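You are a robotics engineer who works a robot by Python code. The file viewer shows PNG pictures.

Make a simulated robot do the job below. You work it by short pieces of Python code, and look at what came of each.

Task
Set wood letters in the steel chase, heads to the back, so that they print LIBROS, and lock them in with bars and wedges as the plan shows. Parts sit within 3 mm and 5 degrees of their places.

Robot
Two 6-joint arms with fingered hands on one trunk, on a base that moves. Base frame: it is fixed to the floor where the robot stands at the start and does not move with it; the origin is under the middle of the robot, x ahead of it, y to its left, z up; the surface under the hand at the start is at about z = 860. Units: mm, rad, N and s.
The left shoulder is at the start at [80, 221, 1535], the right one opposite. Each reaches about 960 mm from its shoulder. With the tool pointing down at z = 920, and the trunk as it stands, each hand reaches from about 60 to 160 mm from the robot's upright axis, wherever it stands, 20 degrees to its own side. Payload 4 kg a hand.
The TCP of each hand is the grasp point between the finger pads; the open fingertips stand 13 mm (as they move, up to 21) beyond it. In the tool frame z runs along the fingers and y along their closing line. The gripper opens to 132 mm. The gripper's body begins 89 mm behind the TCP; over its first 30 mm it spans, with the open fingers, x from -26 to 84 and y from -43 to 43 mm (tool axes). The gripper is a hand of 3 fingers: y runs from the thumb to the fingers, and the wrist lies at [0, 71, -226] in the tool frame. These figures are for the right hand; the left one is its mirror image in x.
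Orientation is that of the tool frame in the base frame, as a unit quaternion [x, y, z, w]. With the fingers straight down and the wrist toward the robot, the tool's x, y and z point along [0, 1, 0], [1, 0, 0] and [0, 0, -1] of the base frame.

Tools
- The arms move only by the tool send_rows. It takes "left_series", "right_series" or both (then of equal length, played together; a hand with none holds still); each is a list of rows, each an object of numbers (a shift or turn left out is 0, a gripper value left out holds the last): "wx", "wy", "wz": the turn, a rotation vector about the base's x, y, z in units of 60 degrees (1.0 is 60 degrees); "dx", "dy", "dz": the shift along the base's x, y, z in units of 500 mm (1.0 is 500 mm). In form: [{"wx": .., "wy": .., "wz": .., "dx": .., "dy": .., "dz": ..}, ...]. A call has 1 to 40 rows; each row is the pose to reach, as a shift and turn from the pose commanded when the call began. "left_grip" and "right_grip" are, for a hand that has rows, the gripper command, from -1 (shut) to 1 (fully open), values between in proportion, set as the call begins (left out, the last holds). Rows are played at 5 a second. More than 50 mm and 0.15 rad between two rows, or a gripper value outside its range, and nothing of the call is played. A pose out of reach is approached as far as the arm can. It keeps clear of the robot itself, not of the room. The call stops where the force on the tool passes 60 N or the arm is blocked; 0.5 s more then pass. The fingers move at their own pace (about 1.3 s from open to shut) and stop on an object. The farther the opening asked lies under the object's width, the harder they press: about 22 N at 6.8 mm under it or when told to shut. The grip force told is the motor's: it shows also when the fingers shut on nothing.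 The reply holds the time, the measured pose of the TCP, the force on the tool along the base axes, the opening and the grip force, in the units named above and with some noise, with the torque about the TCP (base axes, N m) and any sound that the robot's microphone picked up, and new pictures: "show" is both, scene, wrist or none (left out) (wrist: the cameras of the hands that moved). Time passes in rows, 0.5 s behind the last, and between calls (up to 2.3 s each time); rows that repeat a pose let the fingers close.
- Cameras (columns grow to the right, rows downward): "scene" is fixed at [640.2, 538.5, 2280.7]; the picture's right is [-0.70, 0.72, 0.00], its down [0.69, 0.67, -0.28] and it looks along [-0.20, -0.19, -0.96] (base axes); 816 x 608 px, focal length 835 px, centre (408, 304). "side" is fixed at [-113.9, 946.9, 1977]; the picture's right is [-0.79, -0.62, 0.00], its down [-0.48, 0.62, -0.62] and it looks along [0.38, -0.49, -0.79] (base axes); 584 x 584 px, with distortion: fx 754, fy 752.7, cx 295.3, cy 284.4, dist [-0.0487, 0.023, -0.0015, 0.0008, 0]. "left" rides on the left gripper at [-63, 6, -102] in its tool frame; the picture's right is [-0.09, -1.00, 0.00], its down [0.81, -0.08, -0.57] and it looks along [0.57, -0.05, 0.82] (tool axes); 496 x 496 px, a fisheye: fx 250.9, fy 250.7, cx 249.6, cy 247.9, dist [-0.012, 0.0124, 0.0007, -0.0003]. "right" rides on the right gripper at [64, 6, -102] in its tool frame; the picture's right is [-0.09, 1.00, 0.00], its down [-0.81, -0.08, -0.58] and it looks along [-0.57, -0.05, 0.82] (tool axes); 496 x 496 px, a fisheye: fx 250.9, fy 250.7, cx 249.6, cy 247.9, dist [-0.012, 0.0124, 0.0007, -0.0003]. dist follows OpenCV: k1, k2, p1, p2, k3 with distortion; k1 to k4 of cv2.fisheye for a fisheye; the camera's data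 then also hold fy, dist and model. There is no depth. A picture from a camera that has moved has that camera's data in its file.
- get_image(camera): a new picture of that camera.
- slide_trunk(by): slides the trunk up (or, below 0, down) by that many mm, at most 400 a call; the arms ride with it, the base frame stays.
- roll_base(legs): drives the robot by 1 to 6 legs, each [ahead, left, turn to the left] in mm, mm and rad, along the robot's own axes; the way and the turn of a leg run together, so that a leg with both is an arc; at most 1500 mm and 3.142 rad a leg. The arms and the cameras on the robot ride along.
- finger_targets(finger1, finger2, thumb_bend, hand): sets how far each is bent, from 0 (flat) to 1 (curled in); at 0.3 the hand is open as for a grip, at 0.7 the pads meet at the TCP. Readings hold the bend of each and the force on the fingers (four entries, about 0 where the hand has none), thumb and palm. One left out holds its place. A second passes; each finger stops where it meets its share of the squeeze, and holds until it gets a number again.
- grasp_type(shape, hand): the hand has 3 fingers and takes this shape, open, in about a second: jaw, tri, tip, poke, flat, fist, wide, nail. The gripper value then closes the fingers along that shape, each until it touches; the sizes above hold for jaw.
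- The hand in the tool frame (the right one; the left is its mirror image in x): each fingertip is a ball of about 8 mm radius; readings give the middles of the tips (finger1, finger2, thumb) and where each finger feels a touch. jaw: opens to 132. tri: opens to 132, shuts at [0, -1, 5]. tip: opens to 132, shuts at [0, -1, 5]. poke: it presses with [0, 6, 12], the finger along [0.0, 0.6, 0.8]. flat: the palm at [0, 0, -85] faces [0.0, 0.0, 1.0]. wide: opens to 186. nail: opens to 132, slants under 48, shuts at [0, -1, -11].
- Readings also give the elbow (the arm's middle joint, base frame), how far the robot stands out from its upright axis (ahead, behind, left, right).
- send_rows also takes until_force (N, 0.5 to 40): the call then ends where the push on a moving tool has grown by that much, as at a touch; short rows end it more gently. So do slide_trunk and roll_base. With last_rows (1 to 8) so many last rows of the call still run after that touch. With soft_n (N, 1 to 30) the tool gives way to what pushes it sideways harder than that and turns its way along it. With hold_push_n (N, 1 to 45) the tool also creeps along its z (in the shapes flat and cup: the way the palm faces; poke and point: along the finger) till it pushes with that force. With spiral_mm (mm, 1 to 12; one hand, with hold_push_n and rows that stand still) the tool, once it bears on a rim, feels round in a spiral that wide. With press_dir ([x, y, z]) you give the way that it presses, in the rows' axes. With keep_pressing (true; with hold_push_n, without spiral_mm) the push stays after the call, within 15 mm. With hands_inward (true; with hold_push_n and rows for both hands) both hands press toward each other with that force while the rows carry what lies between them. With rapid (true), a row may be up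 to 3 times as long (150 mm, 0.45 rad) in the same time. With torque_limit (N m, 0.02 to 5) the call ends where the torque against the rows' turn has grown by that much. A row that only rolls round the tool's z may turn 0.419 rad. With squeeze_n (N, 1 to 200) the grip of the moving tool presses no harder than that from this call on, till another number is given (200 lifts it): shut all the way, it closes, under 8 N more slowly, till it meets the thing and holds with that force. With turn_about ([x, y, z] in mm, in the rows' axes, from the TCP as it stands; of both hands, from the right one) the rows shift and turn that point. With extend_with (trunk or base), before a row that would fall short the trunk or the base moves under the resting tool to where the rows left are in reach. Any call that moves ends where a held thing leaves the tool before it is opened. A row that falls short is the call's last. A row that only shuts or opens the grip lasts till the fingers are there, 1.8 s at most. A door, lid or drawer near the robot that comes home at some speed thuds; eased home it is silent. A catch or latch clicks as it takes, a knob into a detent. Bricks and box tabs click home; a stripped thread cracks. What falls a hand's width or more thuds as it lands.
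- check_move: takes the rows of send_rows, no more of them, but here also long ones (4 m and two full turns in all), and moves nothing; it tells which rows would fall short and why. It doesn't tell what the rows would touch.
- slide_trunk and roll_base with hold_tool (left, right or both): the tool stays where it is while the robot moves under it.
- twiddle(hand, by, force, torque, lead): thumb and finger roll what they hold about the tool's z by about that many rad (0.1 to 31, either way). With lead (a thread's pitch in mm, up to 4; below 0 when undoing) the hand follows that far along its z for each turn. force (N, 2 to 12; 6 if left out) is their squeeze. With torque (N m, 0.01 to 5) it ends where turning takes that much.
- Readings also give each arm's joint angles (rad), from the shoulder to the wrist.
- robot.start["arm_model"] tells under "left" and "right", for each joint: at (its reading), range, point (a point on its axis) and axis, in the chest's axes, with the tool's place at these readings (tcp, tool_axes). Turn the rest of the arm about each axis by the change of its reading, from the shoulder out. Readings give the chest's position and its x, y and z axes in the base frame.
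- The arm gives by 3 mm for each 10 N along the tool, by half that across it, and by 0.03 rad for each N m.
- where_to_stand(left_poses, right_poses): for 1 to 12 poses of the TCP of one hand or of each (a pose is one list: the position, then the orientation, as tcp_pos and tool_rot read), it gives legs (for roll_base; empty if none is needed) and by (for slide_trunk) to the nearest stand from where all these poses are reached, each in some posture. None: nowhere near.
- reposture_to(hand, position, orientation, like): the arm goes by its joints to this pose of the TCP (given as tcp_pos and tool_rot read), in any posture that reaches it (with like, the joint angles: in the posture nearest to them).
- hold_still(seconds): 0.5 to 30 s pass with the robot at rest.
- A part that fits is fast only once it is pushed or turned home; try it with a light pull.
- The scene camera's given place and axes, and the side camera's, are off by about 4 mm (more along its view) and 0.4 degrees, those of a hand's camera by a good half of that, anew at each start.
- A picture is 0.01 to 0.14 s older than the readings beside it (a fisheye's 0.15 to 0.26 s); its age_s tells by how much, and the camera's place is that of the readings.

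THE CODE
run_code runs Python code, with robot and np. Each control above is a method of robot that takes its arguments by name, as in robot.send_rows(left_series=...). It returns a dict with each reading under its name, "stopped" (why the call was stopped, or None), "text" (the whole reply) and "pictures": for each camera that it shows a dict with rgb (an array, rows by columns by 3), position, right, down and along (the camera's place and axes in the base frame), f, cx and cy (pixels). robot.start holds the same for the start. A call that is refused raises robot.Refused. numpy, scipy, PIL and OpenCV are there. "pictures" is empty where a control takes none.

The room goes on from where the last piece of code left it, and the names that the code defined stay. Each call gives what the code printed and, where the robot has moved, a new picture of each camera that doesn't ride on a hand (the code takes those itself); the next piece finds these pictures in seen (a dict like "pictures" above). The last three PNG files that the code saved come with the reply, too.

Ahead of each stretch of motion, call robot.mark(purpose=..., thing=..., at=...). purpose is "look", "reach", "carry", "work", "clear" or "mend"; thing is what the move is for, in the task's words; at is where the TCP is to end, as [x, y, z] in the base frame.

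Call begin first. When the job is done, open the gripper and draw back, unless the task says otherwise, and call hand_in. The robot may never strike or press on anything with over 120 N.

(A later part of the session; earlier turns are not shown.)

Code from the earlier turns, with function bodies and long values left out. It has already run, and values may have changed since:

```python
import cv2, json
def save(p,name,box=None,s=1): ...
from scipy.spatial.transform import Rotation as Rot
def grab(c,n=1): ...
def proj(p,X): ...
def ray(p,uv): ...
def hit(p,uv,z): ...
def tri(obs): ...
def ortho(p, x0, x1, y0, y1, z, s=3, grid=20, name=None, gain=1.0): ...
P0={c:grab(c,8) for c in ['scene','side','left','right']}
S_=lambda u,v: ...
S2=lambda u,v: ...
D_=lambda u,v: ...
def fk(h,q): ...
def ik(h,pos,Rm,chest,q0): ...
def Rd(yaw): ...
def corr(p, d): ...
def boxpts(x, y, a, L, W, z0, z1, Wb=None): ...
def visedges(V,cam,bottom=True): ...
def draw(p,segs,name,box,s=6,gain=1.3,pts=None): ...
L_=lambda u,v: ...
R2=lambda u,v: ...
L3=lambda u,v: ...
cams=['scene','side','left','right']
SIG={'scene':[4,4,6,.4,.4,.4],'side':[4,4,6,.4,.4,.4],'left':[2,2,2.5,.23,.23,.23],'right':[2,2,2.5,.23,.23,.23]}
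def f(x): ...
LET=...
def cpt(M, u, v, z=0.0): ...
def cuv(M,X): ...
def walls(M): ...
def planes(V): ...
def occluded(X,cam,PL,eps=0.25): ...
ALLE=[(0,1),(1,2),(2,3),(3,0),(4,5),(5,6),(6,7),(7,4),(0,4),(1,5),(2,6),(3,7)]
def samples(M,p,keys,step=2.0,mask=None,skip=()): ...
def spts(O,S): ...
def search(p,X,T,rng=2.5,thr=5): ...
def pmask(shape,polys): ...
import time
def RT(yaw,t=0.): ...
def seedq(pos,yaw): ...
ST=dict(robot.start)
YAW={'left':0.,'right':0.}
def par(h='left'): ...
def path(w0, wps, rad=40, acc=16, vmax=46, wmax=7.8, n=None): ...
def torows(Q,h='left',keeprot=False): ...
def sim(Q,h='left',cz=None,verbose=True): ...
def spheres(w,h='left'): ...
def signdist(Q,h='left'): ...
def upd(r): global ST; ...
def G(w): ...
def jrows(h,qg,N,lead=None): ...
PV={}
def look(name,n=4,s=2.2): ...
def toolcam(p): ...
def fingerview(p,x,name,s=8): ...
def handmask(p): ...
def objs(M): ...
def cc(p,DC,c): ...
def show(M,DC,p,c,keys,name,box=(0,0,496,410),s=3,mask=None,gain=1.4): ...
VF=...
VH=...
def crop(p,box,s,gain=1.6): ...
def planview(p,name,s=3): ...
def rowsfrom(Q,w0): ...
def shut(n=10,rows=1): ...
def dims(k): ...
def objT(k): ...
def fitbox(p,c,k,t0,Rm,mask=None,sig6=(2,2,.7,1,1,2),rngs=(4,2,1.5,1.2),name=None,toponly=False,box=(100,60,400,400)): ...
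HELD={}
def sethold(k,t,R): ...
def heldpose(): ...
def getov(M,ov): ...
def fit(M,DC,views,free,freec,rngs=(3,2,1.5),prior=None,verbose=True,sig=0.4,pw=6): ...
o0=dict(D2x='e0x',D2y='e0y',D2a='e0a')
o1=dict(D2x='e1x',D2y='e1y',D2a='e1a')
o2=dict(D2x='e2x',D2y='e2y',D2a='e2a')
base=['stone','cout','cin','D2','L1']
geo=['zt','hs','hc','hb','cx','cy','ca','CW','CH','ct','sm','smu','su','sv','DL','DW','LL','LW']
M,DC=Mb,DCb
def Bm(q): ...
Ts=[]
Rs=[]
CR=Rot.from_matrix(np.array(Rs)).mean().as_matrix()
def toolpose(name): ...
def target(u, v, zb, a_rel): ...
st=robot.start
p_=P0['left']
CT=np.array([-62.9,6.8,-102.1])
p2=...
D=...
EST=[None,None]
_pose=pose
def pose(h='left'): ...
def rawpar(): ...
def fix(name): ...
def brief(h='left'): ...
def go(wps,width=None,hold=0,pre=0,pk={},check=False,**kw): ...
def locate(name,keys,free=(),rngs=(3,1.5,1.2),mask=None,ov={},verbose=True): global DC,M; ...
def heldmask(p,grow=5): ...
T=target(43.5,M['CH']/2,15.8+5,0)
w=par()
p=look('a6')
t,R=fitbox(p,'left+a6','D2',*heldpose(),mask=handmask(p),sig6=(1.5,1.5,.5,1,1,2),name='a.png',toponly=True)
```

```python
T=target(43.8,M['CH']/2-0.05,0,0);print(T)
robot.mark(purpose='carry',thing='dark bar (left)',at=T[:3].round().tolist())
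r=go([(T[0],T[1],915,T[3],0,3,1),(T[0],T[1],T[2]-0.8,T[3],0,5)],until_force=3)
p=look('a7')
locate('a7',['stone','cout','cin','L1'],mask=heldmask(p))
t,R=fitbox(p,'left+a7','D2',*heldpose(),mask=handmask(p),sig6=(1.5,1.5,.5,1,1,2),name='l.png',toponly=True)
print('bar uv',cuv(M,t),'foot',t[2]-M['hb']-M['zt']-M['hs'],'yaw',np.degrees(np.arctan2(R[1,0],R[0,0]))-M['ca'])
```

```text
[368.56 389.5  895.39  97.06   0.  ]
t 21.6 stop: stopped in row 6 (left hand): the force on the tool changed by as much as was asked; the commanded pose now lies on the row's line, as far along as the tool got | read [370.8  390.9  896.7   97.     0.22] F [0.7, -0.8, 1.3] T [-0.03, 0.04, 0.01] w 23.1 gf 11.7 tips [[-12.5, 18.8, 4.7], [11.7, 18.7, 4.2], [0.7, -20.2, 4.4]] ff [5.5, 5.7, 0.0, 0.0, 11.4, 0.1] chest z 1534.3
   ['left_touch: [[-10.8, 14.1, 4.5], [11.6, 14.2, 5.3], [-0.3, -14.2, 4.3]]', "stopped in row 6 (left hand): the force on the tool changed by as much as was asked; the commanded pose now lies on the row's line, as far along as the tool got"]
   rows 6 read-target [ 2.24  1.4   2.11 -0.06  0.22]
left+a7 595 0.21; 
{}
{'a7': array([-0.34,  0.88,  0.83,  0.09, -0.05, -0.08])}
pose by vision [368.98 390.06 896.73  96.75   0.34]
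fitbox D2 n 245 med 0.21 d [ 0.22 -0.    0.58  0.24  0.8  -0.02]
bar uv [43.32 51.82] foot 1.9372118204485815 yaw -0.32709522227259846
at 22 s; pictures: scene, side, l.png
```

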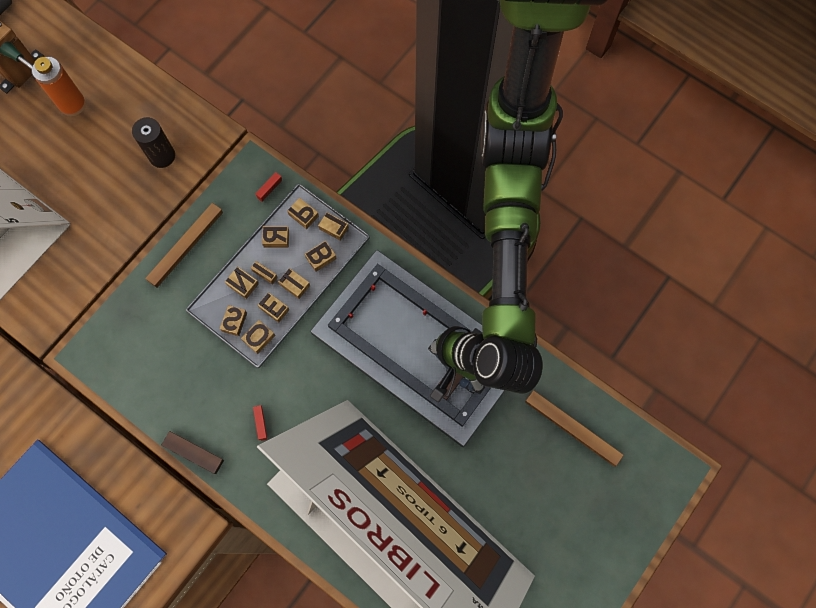

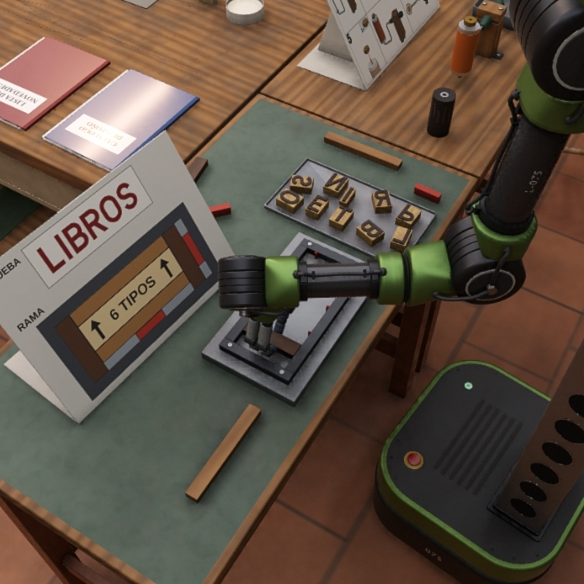

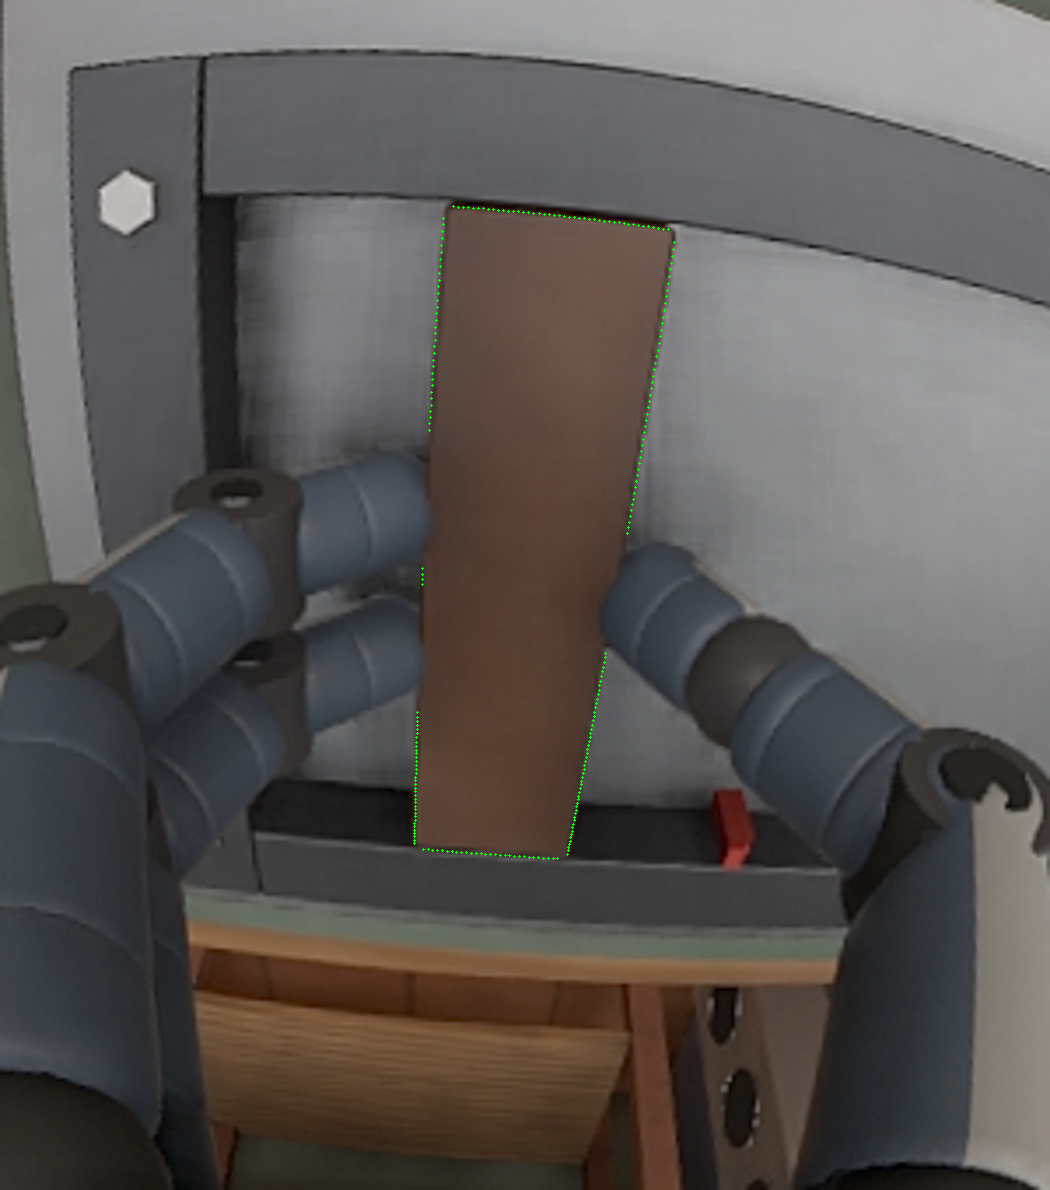

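```python
def tipat(X,yaw,t,tool):  # TCP pose that puts the tool point at X
    return np.r_[np.asarray(X)-RT(yaw,t)@np.asarray(tool),yaw,t]
def slide(pusher,width,tilt,zc,dirv,dist,yaw=None,force=4,pre=2,side=None,v=5,**kw):
    # release, tip the leading side up about the pushing tip(s), then push along dirv
    w=par();yaw=w[3] if yaw is None else yaw
    tool=np.array([0,-(width/2+8.6),4.]) if pusher=='thumb' else np.array([0,width/2+8.0,5.2])
    p0,R=pose();X0=p0+R@tool;d=np.r_[dirv[:2],0];side=np.zeros(3) if side is None else np.r_[side[:2],0]
    wps=[]
    for f in (1/3,2/3,1):
        X=X0+side*f+d*1.5*f*f;X[2]=X0[2]+(zc-X0[2])*f*f;wps.append((*tipat(X,w[3]+(yaw-w[3])*f,tilt*f,tool),30,3))
    X=X0+side+d*dist;X[2]=zc;wps.append((*tipat(X,yaw,tilt,tool),v))
    r=go(wps,width=width,pre=pre,until_force=force,check=True,**kw)
    p0,R=pose();X=p0+R@tool;print('pusher at uv',cuv(M,X),'z',X[2]-M['zt']-M['hs']);return r
ZS=lambda:M['zt']+M['hs']
EU=cpt(M,1,0)-cpt(M,0,0);EV=cpt(M,0,1)-cpt(M,0,0)
robot.mark(purpose='work',thing='dark bar (left)',at=cpt(M,12,52.5,905).round().tolist())
r=slide('thumb',32,22,ZS()+11.4,-EU,30+2.7+2.5,yaw=96.66,side=EV*1.0*0)
p=look('a8')
c=cpt(M,13.3,52.5);M.update(D2x=c[0],D2y=c[1],D2a=M['ca'],D2z=1.)
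locate('a8',['stone','cout','cin','L1','D2'],['D2x','D2y','D2a']);print(cuv(M,[M['D2x'],M['D2y']]))
show(M,DC,p,'left+a8',['stone','cout','cin','D2'],'l.png',s=2.6,mask=handmask(p))
```

```text
left 15 rows; ik err max 0.0, q6 -1.93..-1.74, elbow min 1.60, |q7| max 1.25, max dq 0.07
sign 125.7
t 25.6 stop: None | read [365.4  421.3  905.5   96.9   21.48] F [0.7, -1.8, 0.3] T [-0.01, -0.01, 0.0] w 32.5 gf 0.0 tips [[-12.3, 22.5, 5.0], [11.8, 24.5, 5.6], [0.2, -25.4, 3.8]] ff [0.0, 0.0, 0.0, 0.0, 1.9, 0.0] chest z 1534.4
   ['left_touch: [-, -, [-0.4, -18.6, 7.1]]']
   rows 15 read-target [ 0.07 -0.48  0.81  0.24 -0.52]
pusher at uv [33.47 53.83] z 11.399999999999935
left+a8 765 0.24; 
{'D2x': 366.37, 'D2y': 419.98, 'D2a': 6.71}
{'a8': array([-0.51,  0.57,  0.19,  0.04, -0.01, -0.07])}
pose by vision [366.19 419.88 904.72  96.83  21.63]
[14.07 53.01]
at 26 s; pictures: scene, side, l.png
```

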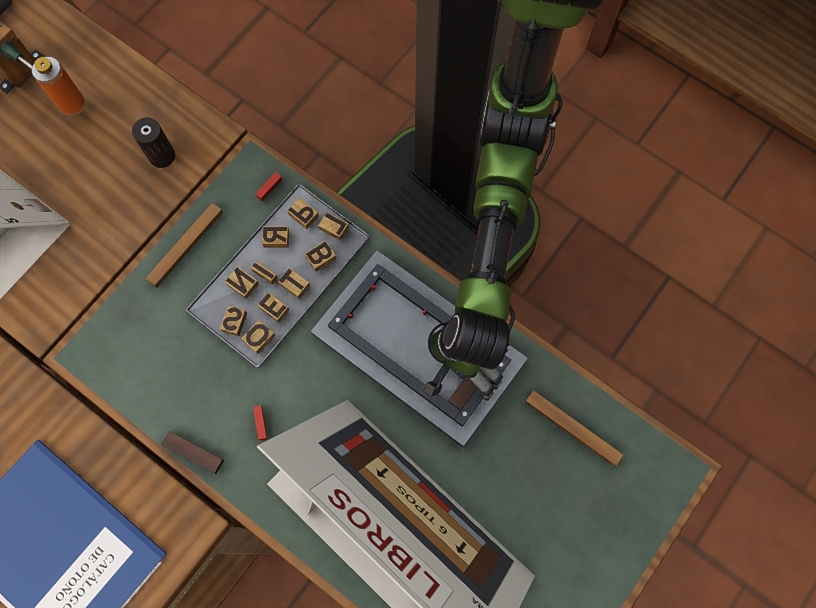

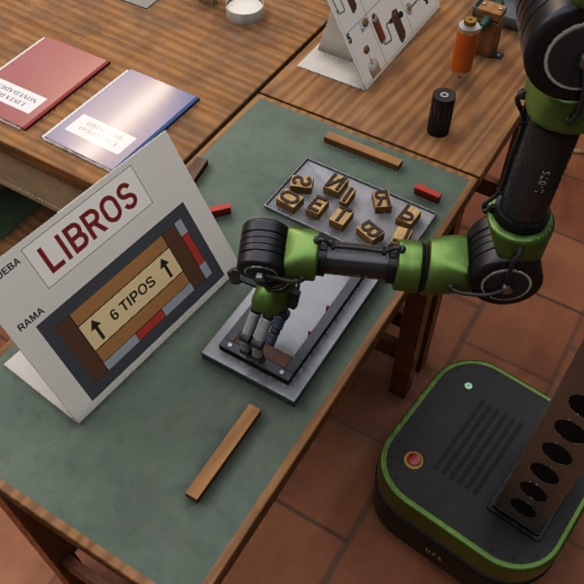

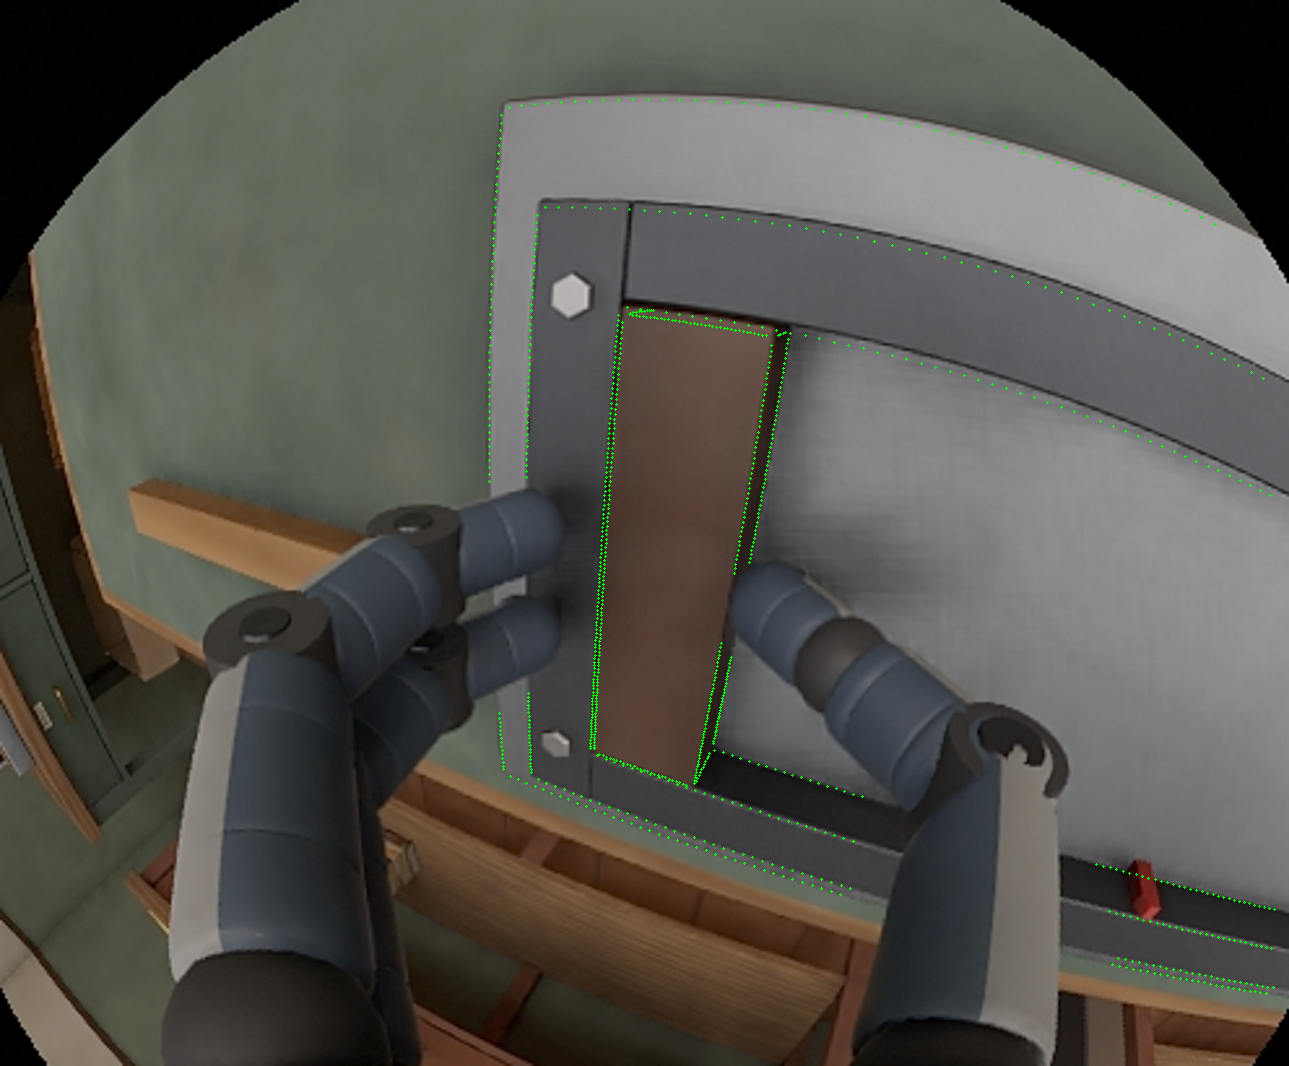

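```python
def locate(name,keys,free=(),rngs=(6,4,2.5,1.5,1.2),mask=None,ov={},verbose=True,init=True,setpose=True):
    global M,DC
    p=PV[name];SIG[name]=[1,1,1,.12,.12,.12];m=handmask(p)
    if mask is not None: m=m|mask
    if init:   # start from the mean of the commanded, told and pictured places
        B=Bm(p);tp=p['position']-B@CR.T@CT;t=(tp+pose()[0]+np.array(p['st']['left_tcp_pos']))/3;DC[name]=np.r_[B.T@(t-tp),0,0,0]
    M,DC=fit(M,DC,[(p,'left+'+name,keys,m,ov)],list(free),[name],rngs=rngs,pw=4,verbose=verbose)
    if setpose: fix(name)
locate('a8',['stone','cout','cin','L1','D2'],['D2x','D2y','D2a']);print(cuv(M,[M['D2x'],M['D2y']]))
w=par();a=w[:3]+EU*3
robot.mark(purpose='reach',thing='light bar (back)',at=[303,596,876])
r=go([(a[0],a[1],945,w[3]+5,15,20,22),(M['L1x']+8,M['L1y']-15,935,183,0,46,25),(M['L1x'],M['L1y'],899,186.8,0,18)],width=36,check=True)
p=look('b1')
locate('b1',['stone','cout','cin','L1','D2'],['L1x','L1y','L1a'])
show(M,DC,p,'left+b1',['stone','cout','cin','D2','L1'],'l.png',s=2.4,mask=handmask(p))
```

```text
left+a8 816 0.23; 
{'D2x': 366.91, 'D2y': 420.19, 'D2a': 6.62}
{'a8': array([-0.65,  1.3 ,  1.39,  0.18, -0.03, -0.02])}
pose by vision [365.11 420.09 904.09  96.73  21.63]
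[13.92 52.45]
left 17 rows; ik err max 0.0, q6 -1.89..-1.25, elbow min 1.52, |q7| max 2.00, max dq 0.07
sign 133.8
t 29.5 stop: None | read [302.8  598.7  898.7  186.65   0.25] F [0.4, -0.4, 0.3] T [0.0, 0.0, 0.01] w 35.4 gf 0.1 tips [[-12.0, 26.5, 5.1], [13.1, 25.5, 5.4], [0.2, -26.5, 3.9]] ff [0.0, 0.0, 0.0, 0.0, 0.0, 0.1] chest z 1535.2
   rows 17 read-target [-0.15  2.7  -0.3  -0.15  0.25]
left+b1 689 0.28; 
{'L1x': 302.7, 'L1y': 596.31, 'L1a': 96.79}
{'b1': array([ 0.68,  2.06, -1.02, -0.04,  0.03, -0.02])}
pose by vision [304.41 598.71 899.28 186.58   0.22]
at 29 s; pictures: scene, side, l.png
```

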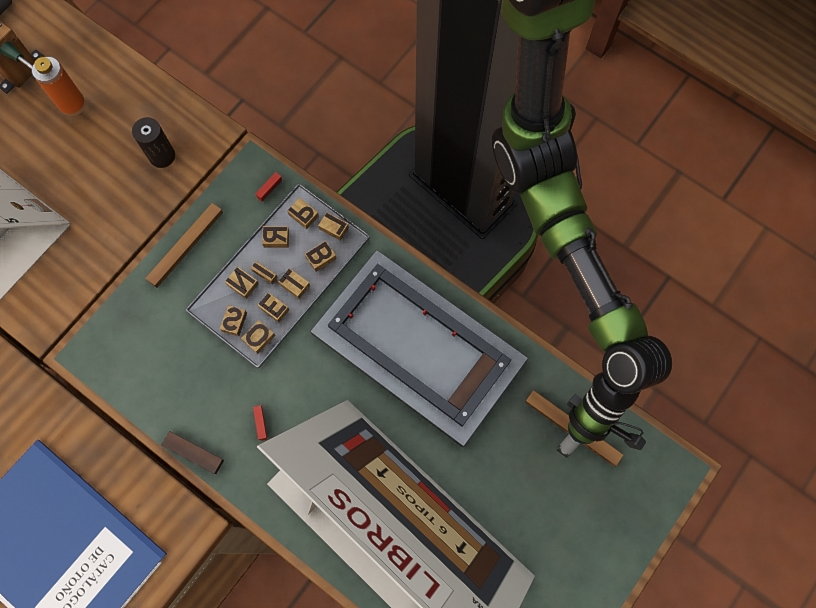

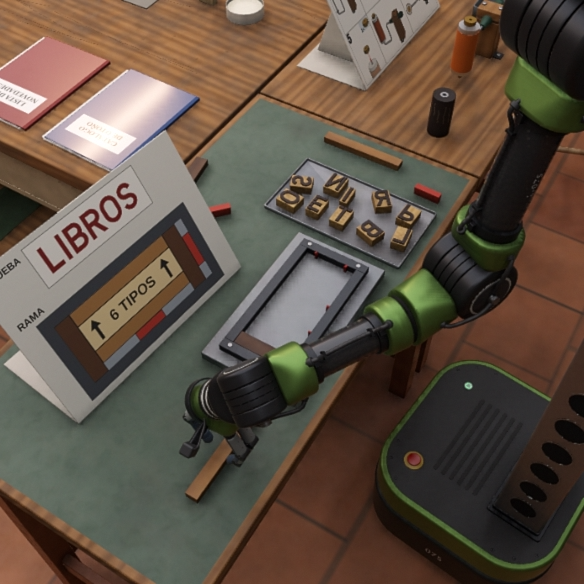

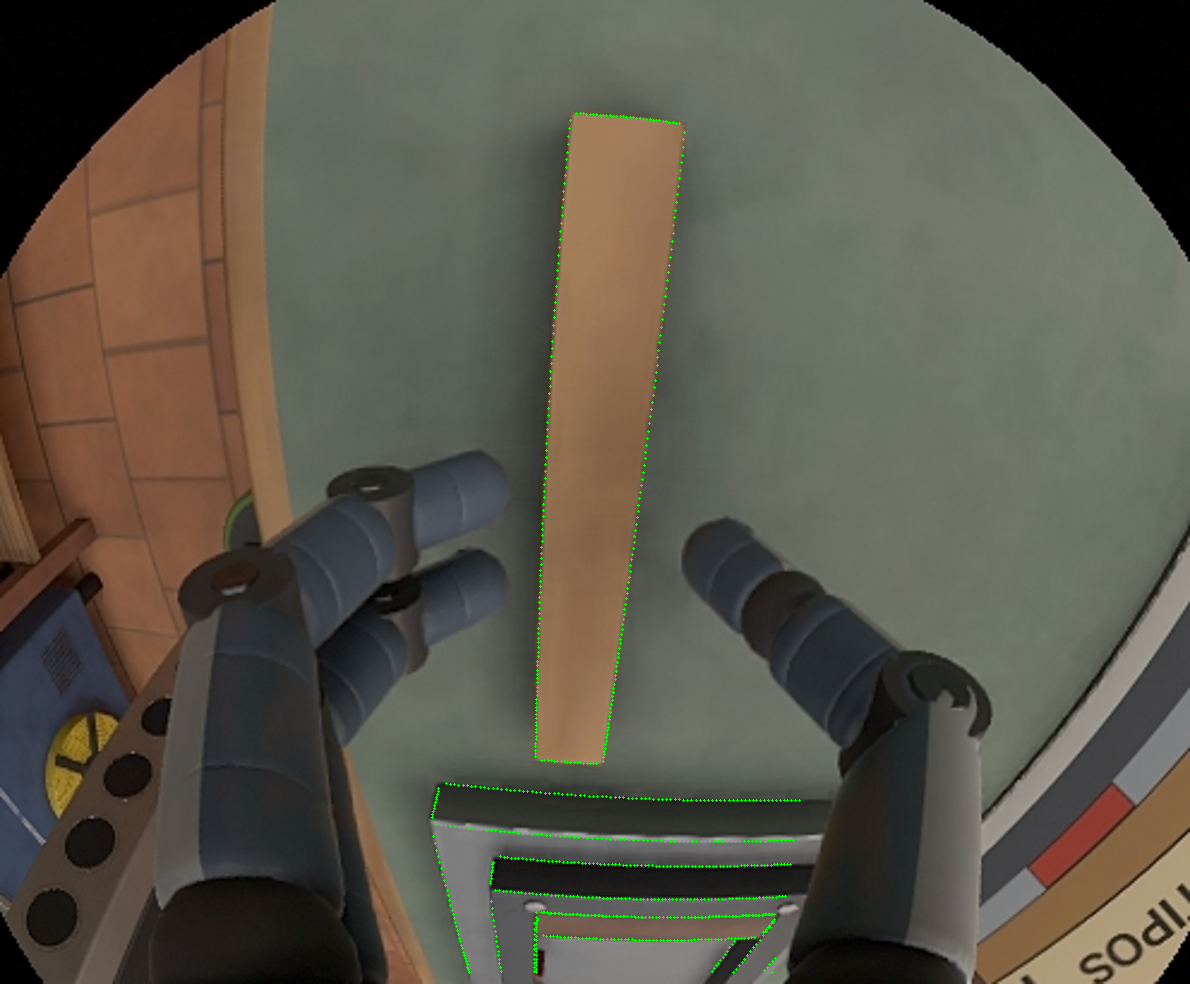

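```python
def fuse(p):
    if p.get('fused'): return
    st=p['st'];R=Rot.from_quat(st['left_tool_rot']).as_matrix();B=Bm(p)
    tp=p['position']-B@CR.T@CT;Rm=Rot.from_matrix(np.array([B@CR.T,R])).mean().as_matrix();t=(tp+np.array(st['left_tcp_pos']))/2
    p['position']=t+Rm@CT;p['right'],p['down'],p['along']=(Rm@CR).T;p['fused']=True
def rebase(name):
    p=PV[name];q=corr(p,DC.get(name,np.zeros(6)));fuse(p);B=Bm(p)
    DC[name]=np.r_[B.T@(q['position']-p['position']),np.degrees(Rot.from_matrix(B.T@Bm(q)).as_rotvec())];SIG[name]=[.6,.6,.6,.1,.1,.1]
for n_ in PV: rebase(n_)
def look(name,n=4,s=2.2):
    p=grab('left',n);p['st']=dict(ST);fuse(p);PV[name]=p
    save(p,'l.png',s=s);return p
SIG['a0']=[.8,.8,.8,.12,.12,.12]
def barmask(name):
    m=np.zeros((496,496),np.uint8);cv2.fillConvexPoly(m,np.array([(222,110),(298,116),(266,310),(212,306)],np.int32),1);return (m>0)|handmask(PV[name])
oc=dict(D2x='D2x');ch=['stone','cout','cin','L1']
o0z={**o0,'D2z':0.};o1z={**o1,'D2z':0.};o2z={**o2,'D2z':0.}
VA=[v+(o0z,) for v in VF+VH]+[(PV['a4'],'left+a4',base,handmask(PV['a4']),o1z),(PV['a5'],'left+a5',base,handmask(PV['a5']),o2z),
    (PV['a6'],'left+a6',ch,barmask('a6'),o2z),(PV['a7'],'left+a7',ch,barmask('a7'),o2z),(PV['a8'],'left+a8',base,handmask(PV['a8'])),(PV['b1'],'left+b1',base,handmask(PV['b1']))]
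fr=geo+['e%d%s'%(i,c) for i in range(3) for c in 'xya']+[k+c for k in['D1','L1','L2','D2'] for c in 'xya']
t0=time.time();Mb,DCb=fit(M,DC,VA,fr,cams+['a0','a1','a2','a4','a5','a6','a7','a8','b1'],rngs=(1.5,1.2),prior={'zt':(860,3)},pw=4);print(time.time()-t0)
print(cuv(Mb,[Mb['D2x'],Mb['D2y']]))
```

```text
side 1824 0.15; scene 1637 0.14; scene 201 0.11; side 132 0.07; right 1308 0.22; left+a0 434 0.13; left+a1 1210 0.19; left+a2 735 0.19; left+a4 547 0.16; left+a5 430 0.21; left+a6 670 0.16; left+a7 596 0.15; left+a8 814 0.21; left+b1 689 0.22; 
{'zt': 859.93, 'hs': 20.26, 'hc': 15.54, 'hb': 15.63, 'cx': 380.03, 'cy': 308.37, 'ca': 6.65, 'CW': 252.71, 'CH': 105.18, 'ct': 17.57, 'sm': 23.96, 'smu': 19.89, 'su': 0.16, 'sv': -0.12, 'DL': 103.44, 'DW': 26.49, 'LL': 181.44, 'LW': 22.19, 'e0x': 434.83, 'e0y': 602.32, 'e0a': 78.55, 'e1x': 436.11, 'e1y': 662.68, 'e1a': 82.7, 'e2x': 434.67, 'e2y': 662.99, 'e2a': 82.23, 'D1x': 776.28, 'D1y': 160.85, 'D1a': 106.66, 'L1x': 303.06, 'L1y': 595.61, 'L1a': 96.8, 'L2x': 535.34, 'L2y': -126.28, 'L2a': 6.86, 'D2x': 367.03, 'D2y': 419.86, 'D2a': 6.69}
{'scene': array([-2.41, -0.29,  0.11,  0.49,  0.04,  0.45]), 'side': array([ 1.17, -0.38,  0.93, -0.02,  0.03,  0.12]), 'left': array([ 2.22,  1.25, -1.43,  0.24, -0.25,  0.01]), 'right': array([ 0.22, -1.61,  1.  ,  0.17, -0.08,  0.25]), 'a0': array([-0.18, -0.69,  0.05,  0.  ,  0.01, -0.  ]), 'a1': array([ 0.46, -0.42, -0.45,  0.  ,  0.04,  0.04]), 'a2': array([-0.64, -0.86,  0.31,  0.08, -0.02, -0.03]), 'a4': array([ 0.04, -0.62, -0.09,  0.02, -0.  ,  0.03]), 'a5': array([-0.27,  0.32,  0.23, -0.06, -0.02, -0.02]), 'a6': array([-0.28,  0.71, -0.64, -0.01, -0.03,  0.02]), 'a7': array([-0.05,  0.37,  0.5 ,  0.02, -0.06, -0.01]), 'a8': array([ 0.29, -0.05,  0.62,  0.11, -0.  , -0.04]), 'b1':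 array([ 0.75,  1.05, -0.6 , -0.12,  0.05,  0.02])}
48.6546733379364
[14.12 52.59]
at 29 s; pictures: none, as the robot has not moved
```

```python
M,DC=Mb,DCb;fix('b1')
def pick(k,yaw,z,off=(0,0),n=12,v=7,name=None,force=5):
    c=np.array([M[k+'x'],M[k+'y'],z])+RT(yaw)@np.array([off[0],off[1],0.]);w=par()
    wps=[(c[0],c[1],z,yaw,0,v)]
    if np.hypot(*(c[:2]-w[:2]))>0.8 and w[2]-z>14: wps=[(c[0],c[1],w[2]-6,yaw,0,v,2)]+wps
    robot.mark(purpose='reach',thing=THING[k],at=c.round().tolist())
    r=go(wps,until_force=force)
    assert not r['stopped'],'touched'
    shut(n);p=look(name)
THING={'D2':'dark bar (left)','D1':'dark bar (right)','L1':'light bar (back)','L2':'light bar (front)','W1':'wedge (front)','W2':'wedge (right)',**{k:'wood letter '+k for k in LET}}
pick('L1',M['L1a']+90,875.2,name='b2')
locate('b2',base,['L1x','L1y','L1a'],rngs=(4,2.5,1.5,1.2));sethold('L1',*objT('L1'))
assert 15<ST['left_gripper_width']<24
T=target(27.4+1.3+90.75,38.5,15.6+6,90);print(T)
w=par()
robot.mark(purpose='carry',thing=THING['L1'],at=target(119.4,38.5,0,90)[:3].round().tolist())
r=go([(w[0],w[1],935,w[3],0,25,18),(T[0],T[1],935,T[3],0,46,14),(*T,10)],check=True)
p=look('b3')
locate('b3',['stone','cout','cin','D2'],mask=heldmask(p))
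t,R=fitbox(p,'left+b3','L1',*heldpose(),mask=handmask(p),sig6=(1.5,1.5,.5,1,1,2),name='a.png',toponly=True,box=(100,10,400,400));sethold('L1',t,R)
print('bar uv',cuv(M,t),'foot',t[2]-M['hb']-ZS(),'yaw',np.degrees(np.arctan2(R[1,0],R[0,0]))-M['ca'])
show(M,DC,p,'left+b3',['stone','cout','cin','D2'],'l.png',s=2.6,mask=handmask(p)|heldmask(p))
```

```text
pose by vision [304.1  598.67 899.18 186.6    0.18]
t 31.1 stop: None | read [302.2  595.2  875.1  187.06  -0.18] F [-0.1, 0.1, 1.0] T [0.0, -0.01, 0.0] w 35.4 gf 0.0 tips [[-12.0, 26.5, 5.1], [13.1, 25.5, 5.4], [0.2, -26.5, 3.9]] ff [0.1, 0.1, 0.0, 0.0, 0.4, 0.0] chest z 1535.2
   ['left_touch: [-, -, [5.1, -29.6, 15.0]]']
   rows 4 read-target [-0.86 -0.41 -0.1   0.26 -0.18]
t 32.5 stop: None | read [302.3  595.2  874.8  187.06  -0.18] F [-0.2, 0.1, -0.2] T [-0.02, -0.01, 0.02] w 19.7 gf 12.2 tips [[-11.5, 18.4, 4.0], [12.1, 18.0, 5.1], [0.0, -15.7, 2.9]] ff [5.6, 5.5, 0.0, 0.0, 11.1, 0.0] chest z 1535.2
   ['left_mean force: [0.17, -0.09, 0.35]', 'left_touch: [[-11.1, 12.1, 4.4], [11.9, 11.5, 4.8], [-1.0, -10.1, 3.4]]']
left+b2 480 0.22; 
{'L1x': 302.01, 'L1y': 594.41, 'L1a': 96.61}
{'b2': array([ 0.07, -0.46,  0.03,  0.  ,  0.01,  0.02])}
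pose by vision [303.25 596.04 873.33 187.08  -0.14]
in hand [ 1.45  1.43 -2.24] axis yaw in tool -179.53 up [-0.006, -0.002, -1.0]
[394.47 318.48 915.18 187.13   0.  ]
left 13 rows; ik err max 0.0, q6 -1.31..-0.93, elbow min 1.47, |q7| max 2.87, max dq 0.16
sign 66.9
t 35.6 stop: None | read [394.   318.   915.4  187.06   0.24] F [0.4, 1.2, -0.6] T [-0.01, -0.02, -0.01] w 19.1 gf 11.7 tips [[-11.5, 18.4, 4.0], [12.1, 18.0, 5.1], [-0.1, -16.0, 3.5]] ff [5.6, 5.6, 0.0, 0.0, 11.0, 0.0] chest z 1535.4
   ['left_touch: [[-10.6, 12.2, 5.3], [11.7, 11.9, 6.0], [0.4, -10.5, 4.1]]']
   rows 13 read-target [-0.47 -0.48  0.22 -0.07  0.24]
left+b3 679 0.24; 
{}
{'b3': array([-0.89,  0.69, -1.12, -0.04,  0.07, -0.02])}
pose by vision [393.65 317.8  916.98 187.18   0.23]
fitbox L1 n 404 med 0.21 d [ 0.15 -0.22 -0.1  -0.54  0.3  -0.09]
in hand [ 1.3   1.21 -2.14] axis yaw in tool -179.43 up [-0.011, 0.007, -1.0]
bar uv [119.88  39.16] foot 23.30507575851027 yaw 89.96266625716667
at 36 s; pictures: scene, side, a.png, l.png
```

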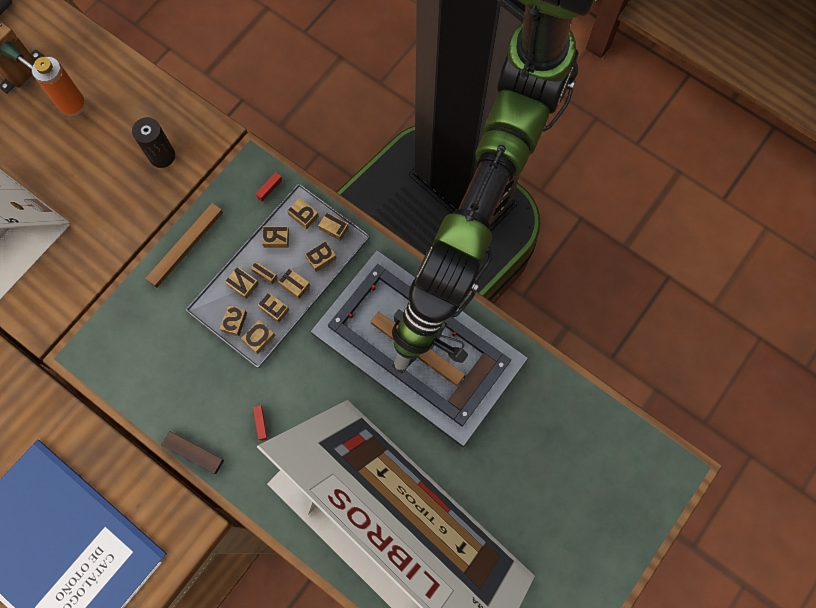

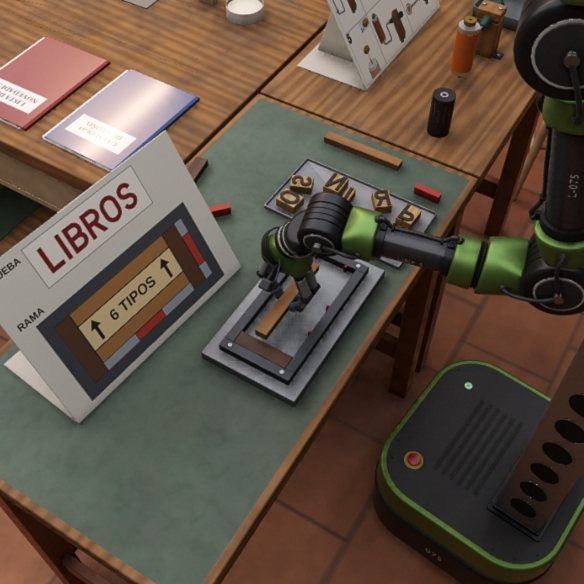

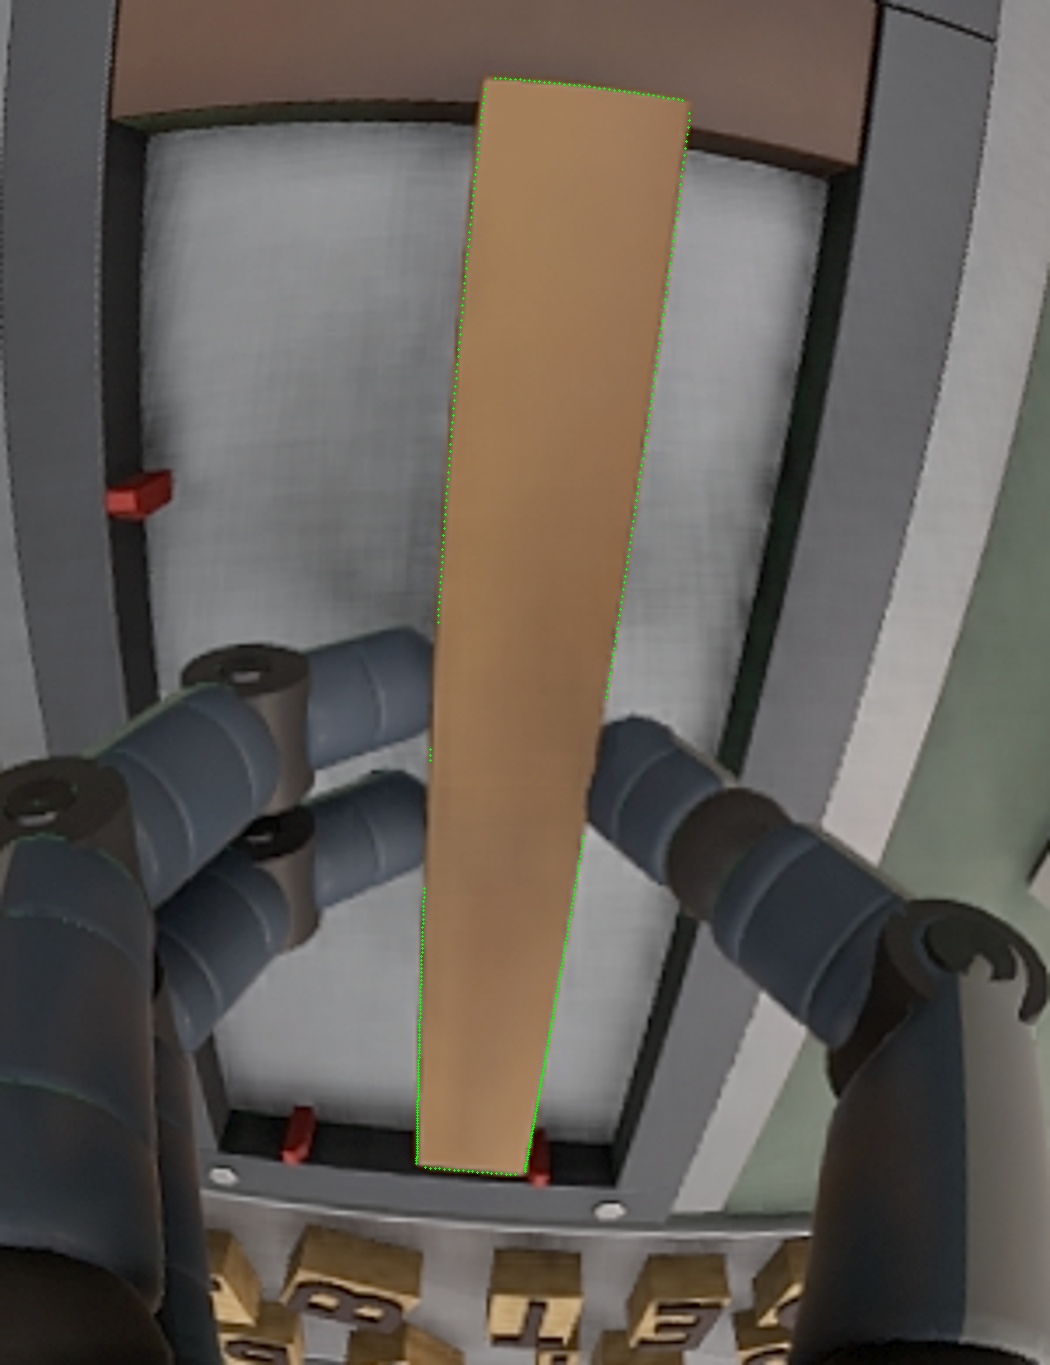

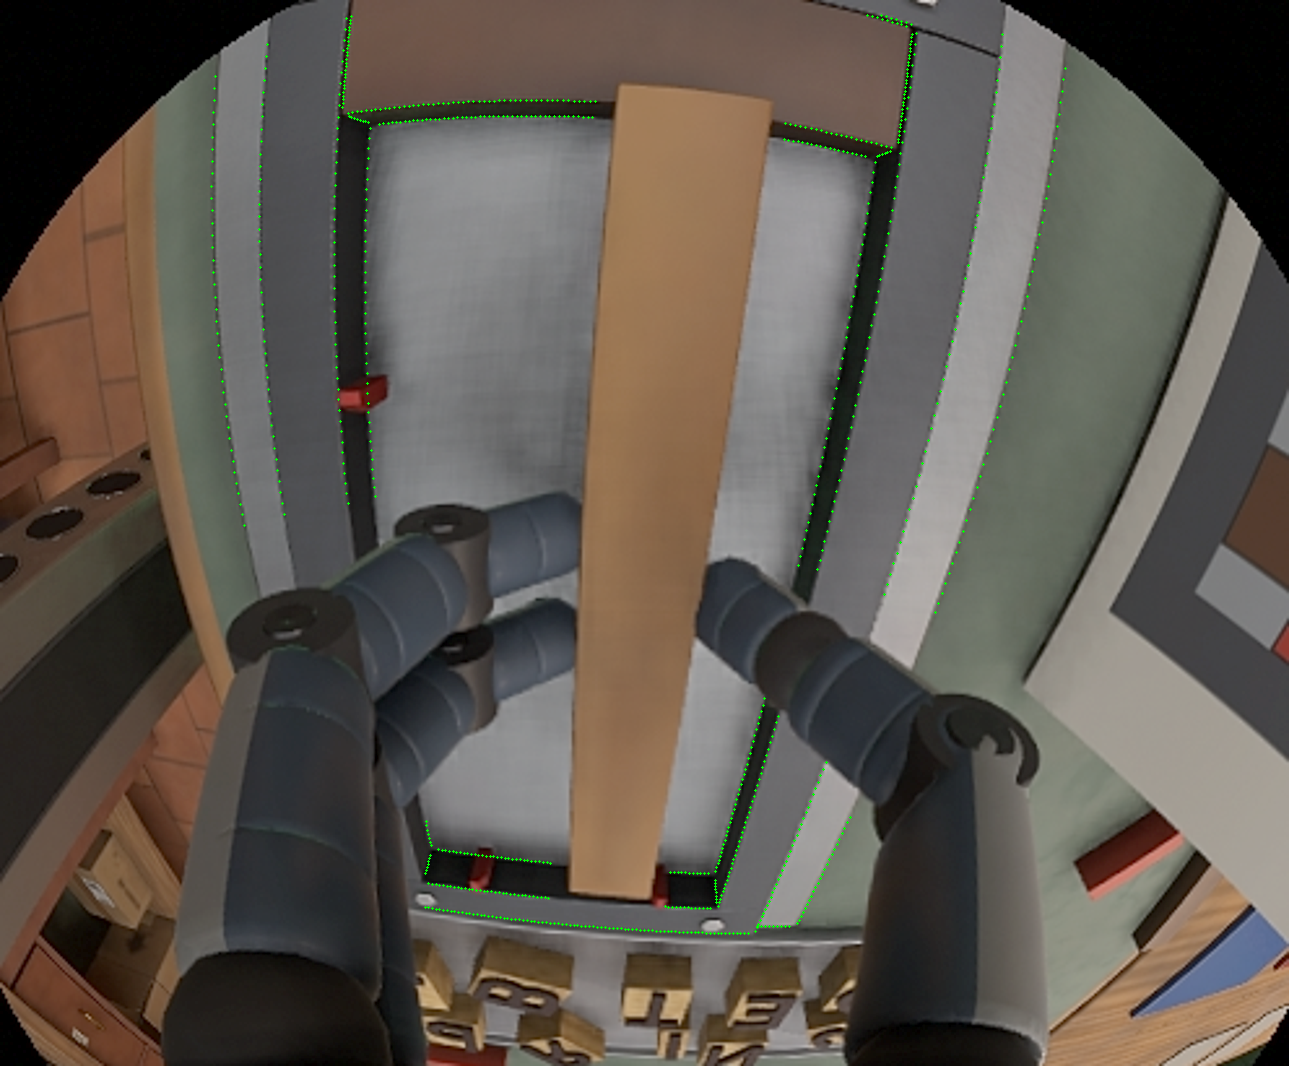

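```python
T=target(119.5,38.7,0,90);print(T)
robot.mark(purpose='carry',thing=THING['L1'],at=T[:3].round().tolist())
r=go([(T[0],T[1],893.3,T[3],0,6)],until_force=3)
p=look('b4')
locate('b4',['stone','cout','cin','D2'],mask=heldmask(p))
t,R=fitbox(p,'left+b4','L1',*heldpose(),mask=handmask(p),sig6=(1.5,1.5,1,1,1,2),name='l.png',toponly=True,box=(100,10,400,400))
print('bar uv',cuv(M,t),'foot',t[2]-M['hb']-ZS(),'yaw',np.degrees(np.arctan2(R[1,0],R[0,0]))-M['ca'])
```

```text
[394.07 318.23 893.68 187.22   0.  ]
t 37.3 stop: None | read [394.7  318.4  894.8  187.06  -0.41] F [-0.2, 0.4, 1.3] T [0.02, 0.03, -0.01] w 19.2 gf 12.4 tips [[-11.5, 18.4, 4.0], [12.1, 18.0, 5.1], [-0.1, -16.0, 3.5]] ff [5.7, 5.6, 0.1, 0.1, 11.4, 0.1] chest z 1535.5
   ['left_touch: [[-11.8, 11.8, 5.3], [12.3, 11.6, 5.1], [0.6, -10.4, 4.0]]']
   rows 5 read-target [ 0.63  0.17  1.5  -0.16 -0.41]
left+b4 670 0.24; 
{}
{'b4': array([-1.42, -1.67, -0.78, -0.01,  0.07, -0.05])}
pose by vision [393.86 318.59 893.88 187.14  -0.43]
fitbox L1 n 407 med 0.23 d [ 0.17  0.01  0.06 -0.42 -0.11 -0.09]
bar uv [118.94  38.89] foot 0.2526312569576703 yaw 89.82000821269067
at 37 s; pictures: scene, side, l.png
```

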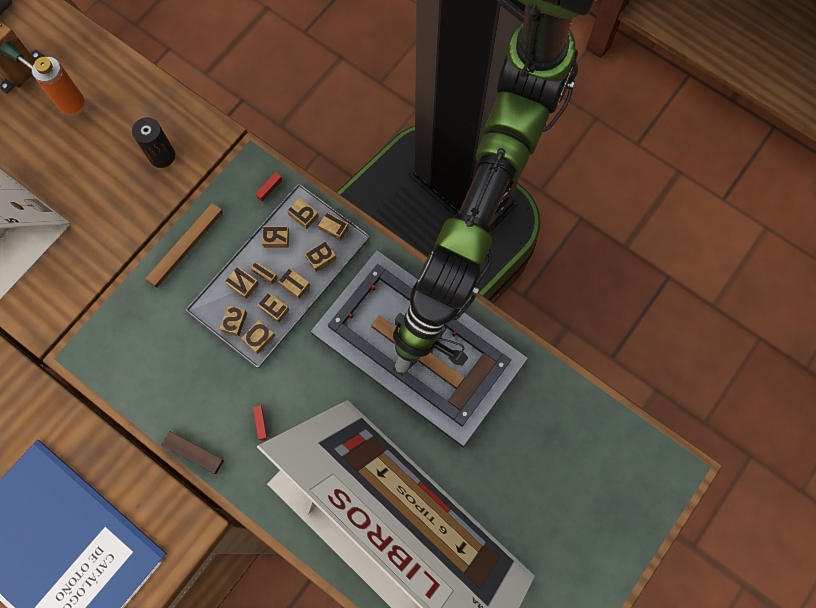

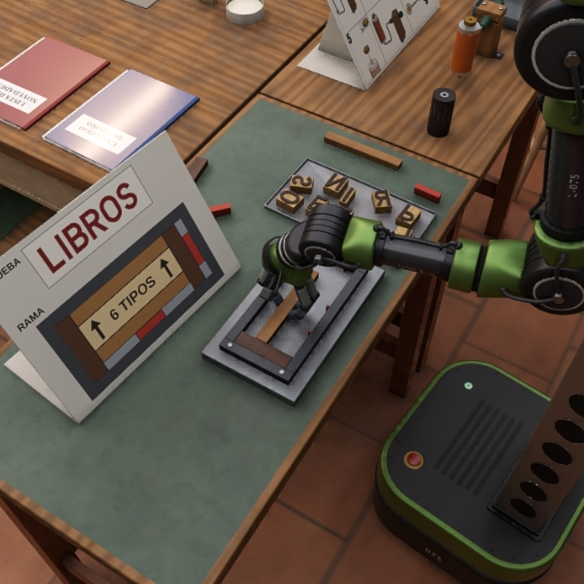

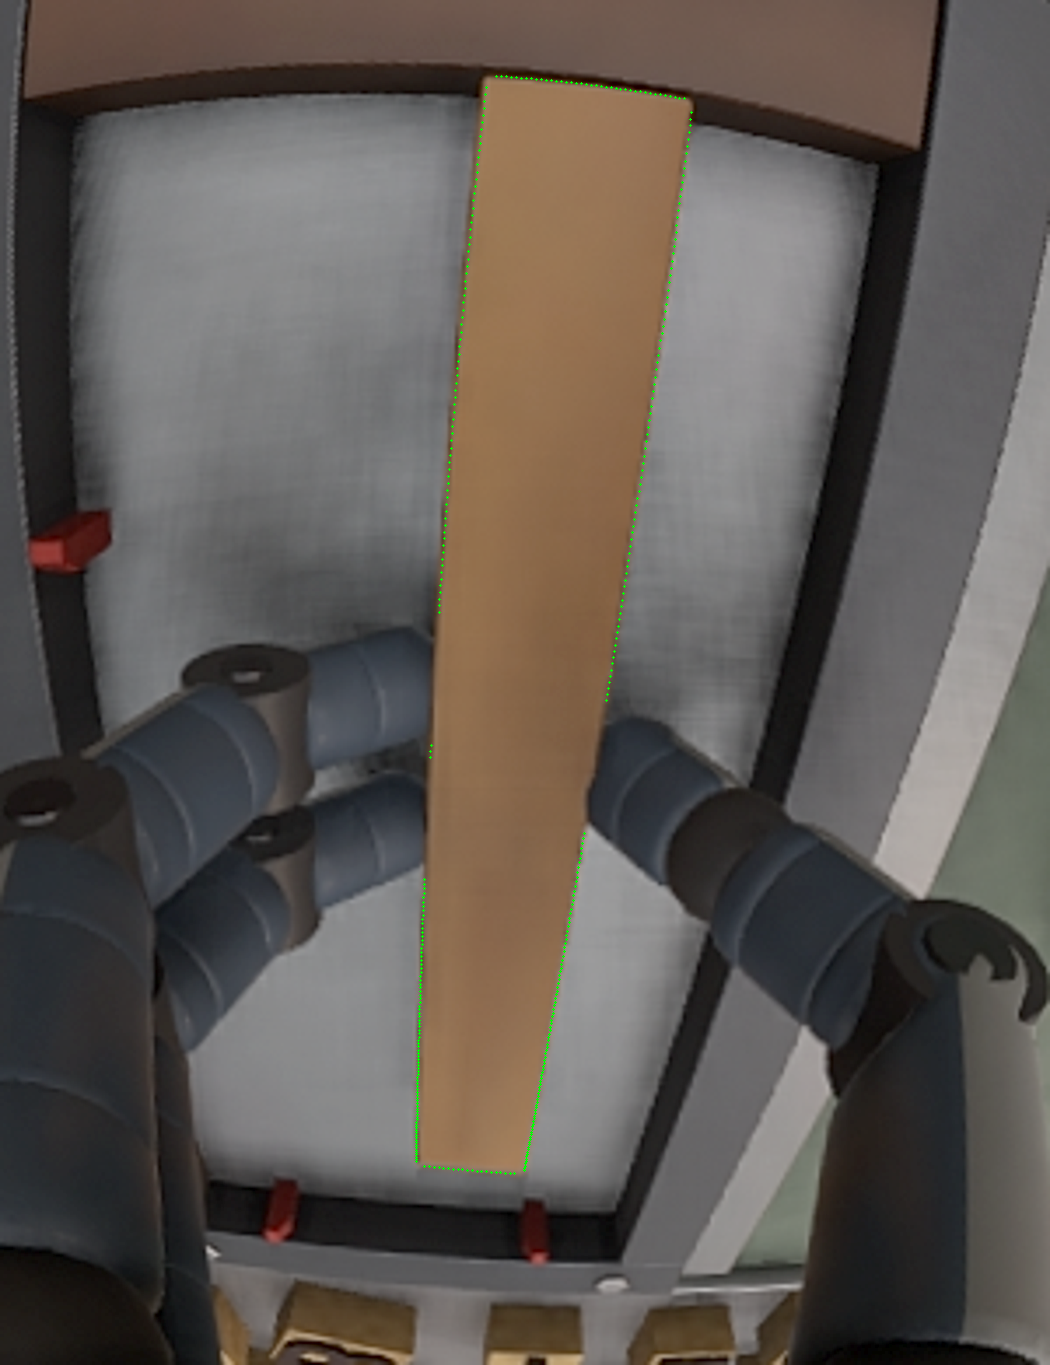

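```python
robot.mark(purpose='work',thing=THING['L1'],at=cpt(M,118,12,902).round().tolist())
r=slide('fingers',27.5,-22,ZS()+11.6,-EV,27.8+2.2+2.8,yaw=186.65,side=EU*1.2)
p=look('b5')
c=cpt(M,119,11.1);M.update(L1x=c[0],L1y=c[1],L1a=M['ca']+90,L1z=1.)
locate('b5',['stone','cout','cin','L1','D2'],['L1x','L1y','L1a']);print(cuv(M,[M['L1x'],M['L1y']]))
show(M,DC,p,'left+b5',['stone','cout','cin','D2','L1'],'l.png',s=2.6,mask=handmask(p))
```

```text
left 14 rows; ik err max 0.0, q6 -0.86..-0.43, elbow min 1.83, |q7| max 2.84, max dq 0.17
sign 54.2
t 40.0 stop: None | read [393.8  317.   897.3  187.08  -9.11] F [-0.3, -0.1, -0.9] T [0.01, -0.01, -0.03] w 28.5 gf 0.1 tips [[-11.9, 21.1, 4.3], [11.5, 22.2, 5.1], [-0.4, -23.0, 4.1]] ff [0.2, 0.0, 0.0, 0.0, 0.0, 0.0] chest z 1535.4
   rows 14 read-target [-29.33  -3.62  -7.45   0.43  12.89]
pusher at uv [119.18  26.58] z 11.600000000000016
left+b5 463 0.31; 
{'L1x': 420.76, 'L1y': 319.45, 'L1a': 96.19}
{'b5': array([ 9.96, -0.07,  1.9 , -0.01,  0.34,  0.16])}
pose by vision [404.25 318.39 897.01 187.15  -9.5 ]
[120.07  10.85]
at 40 s; pictures: scene, side, l.png
```

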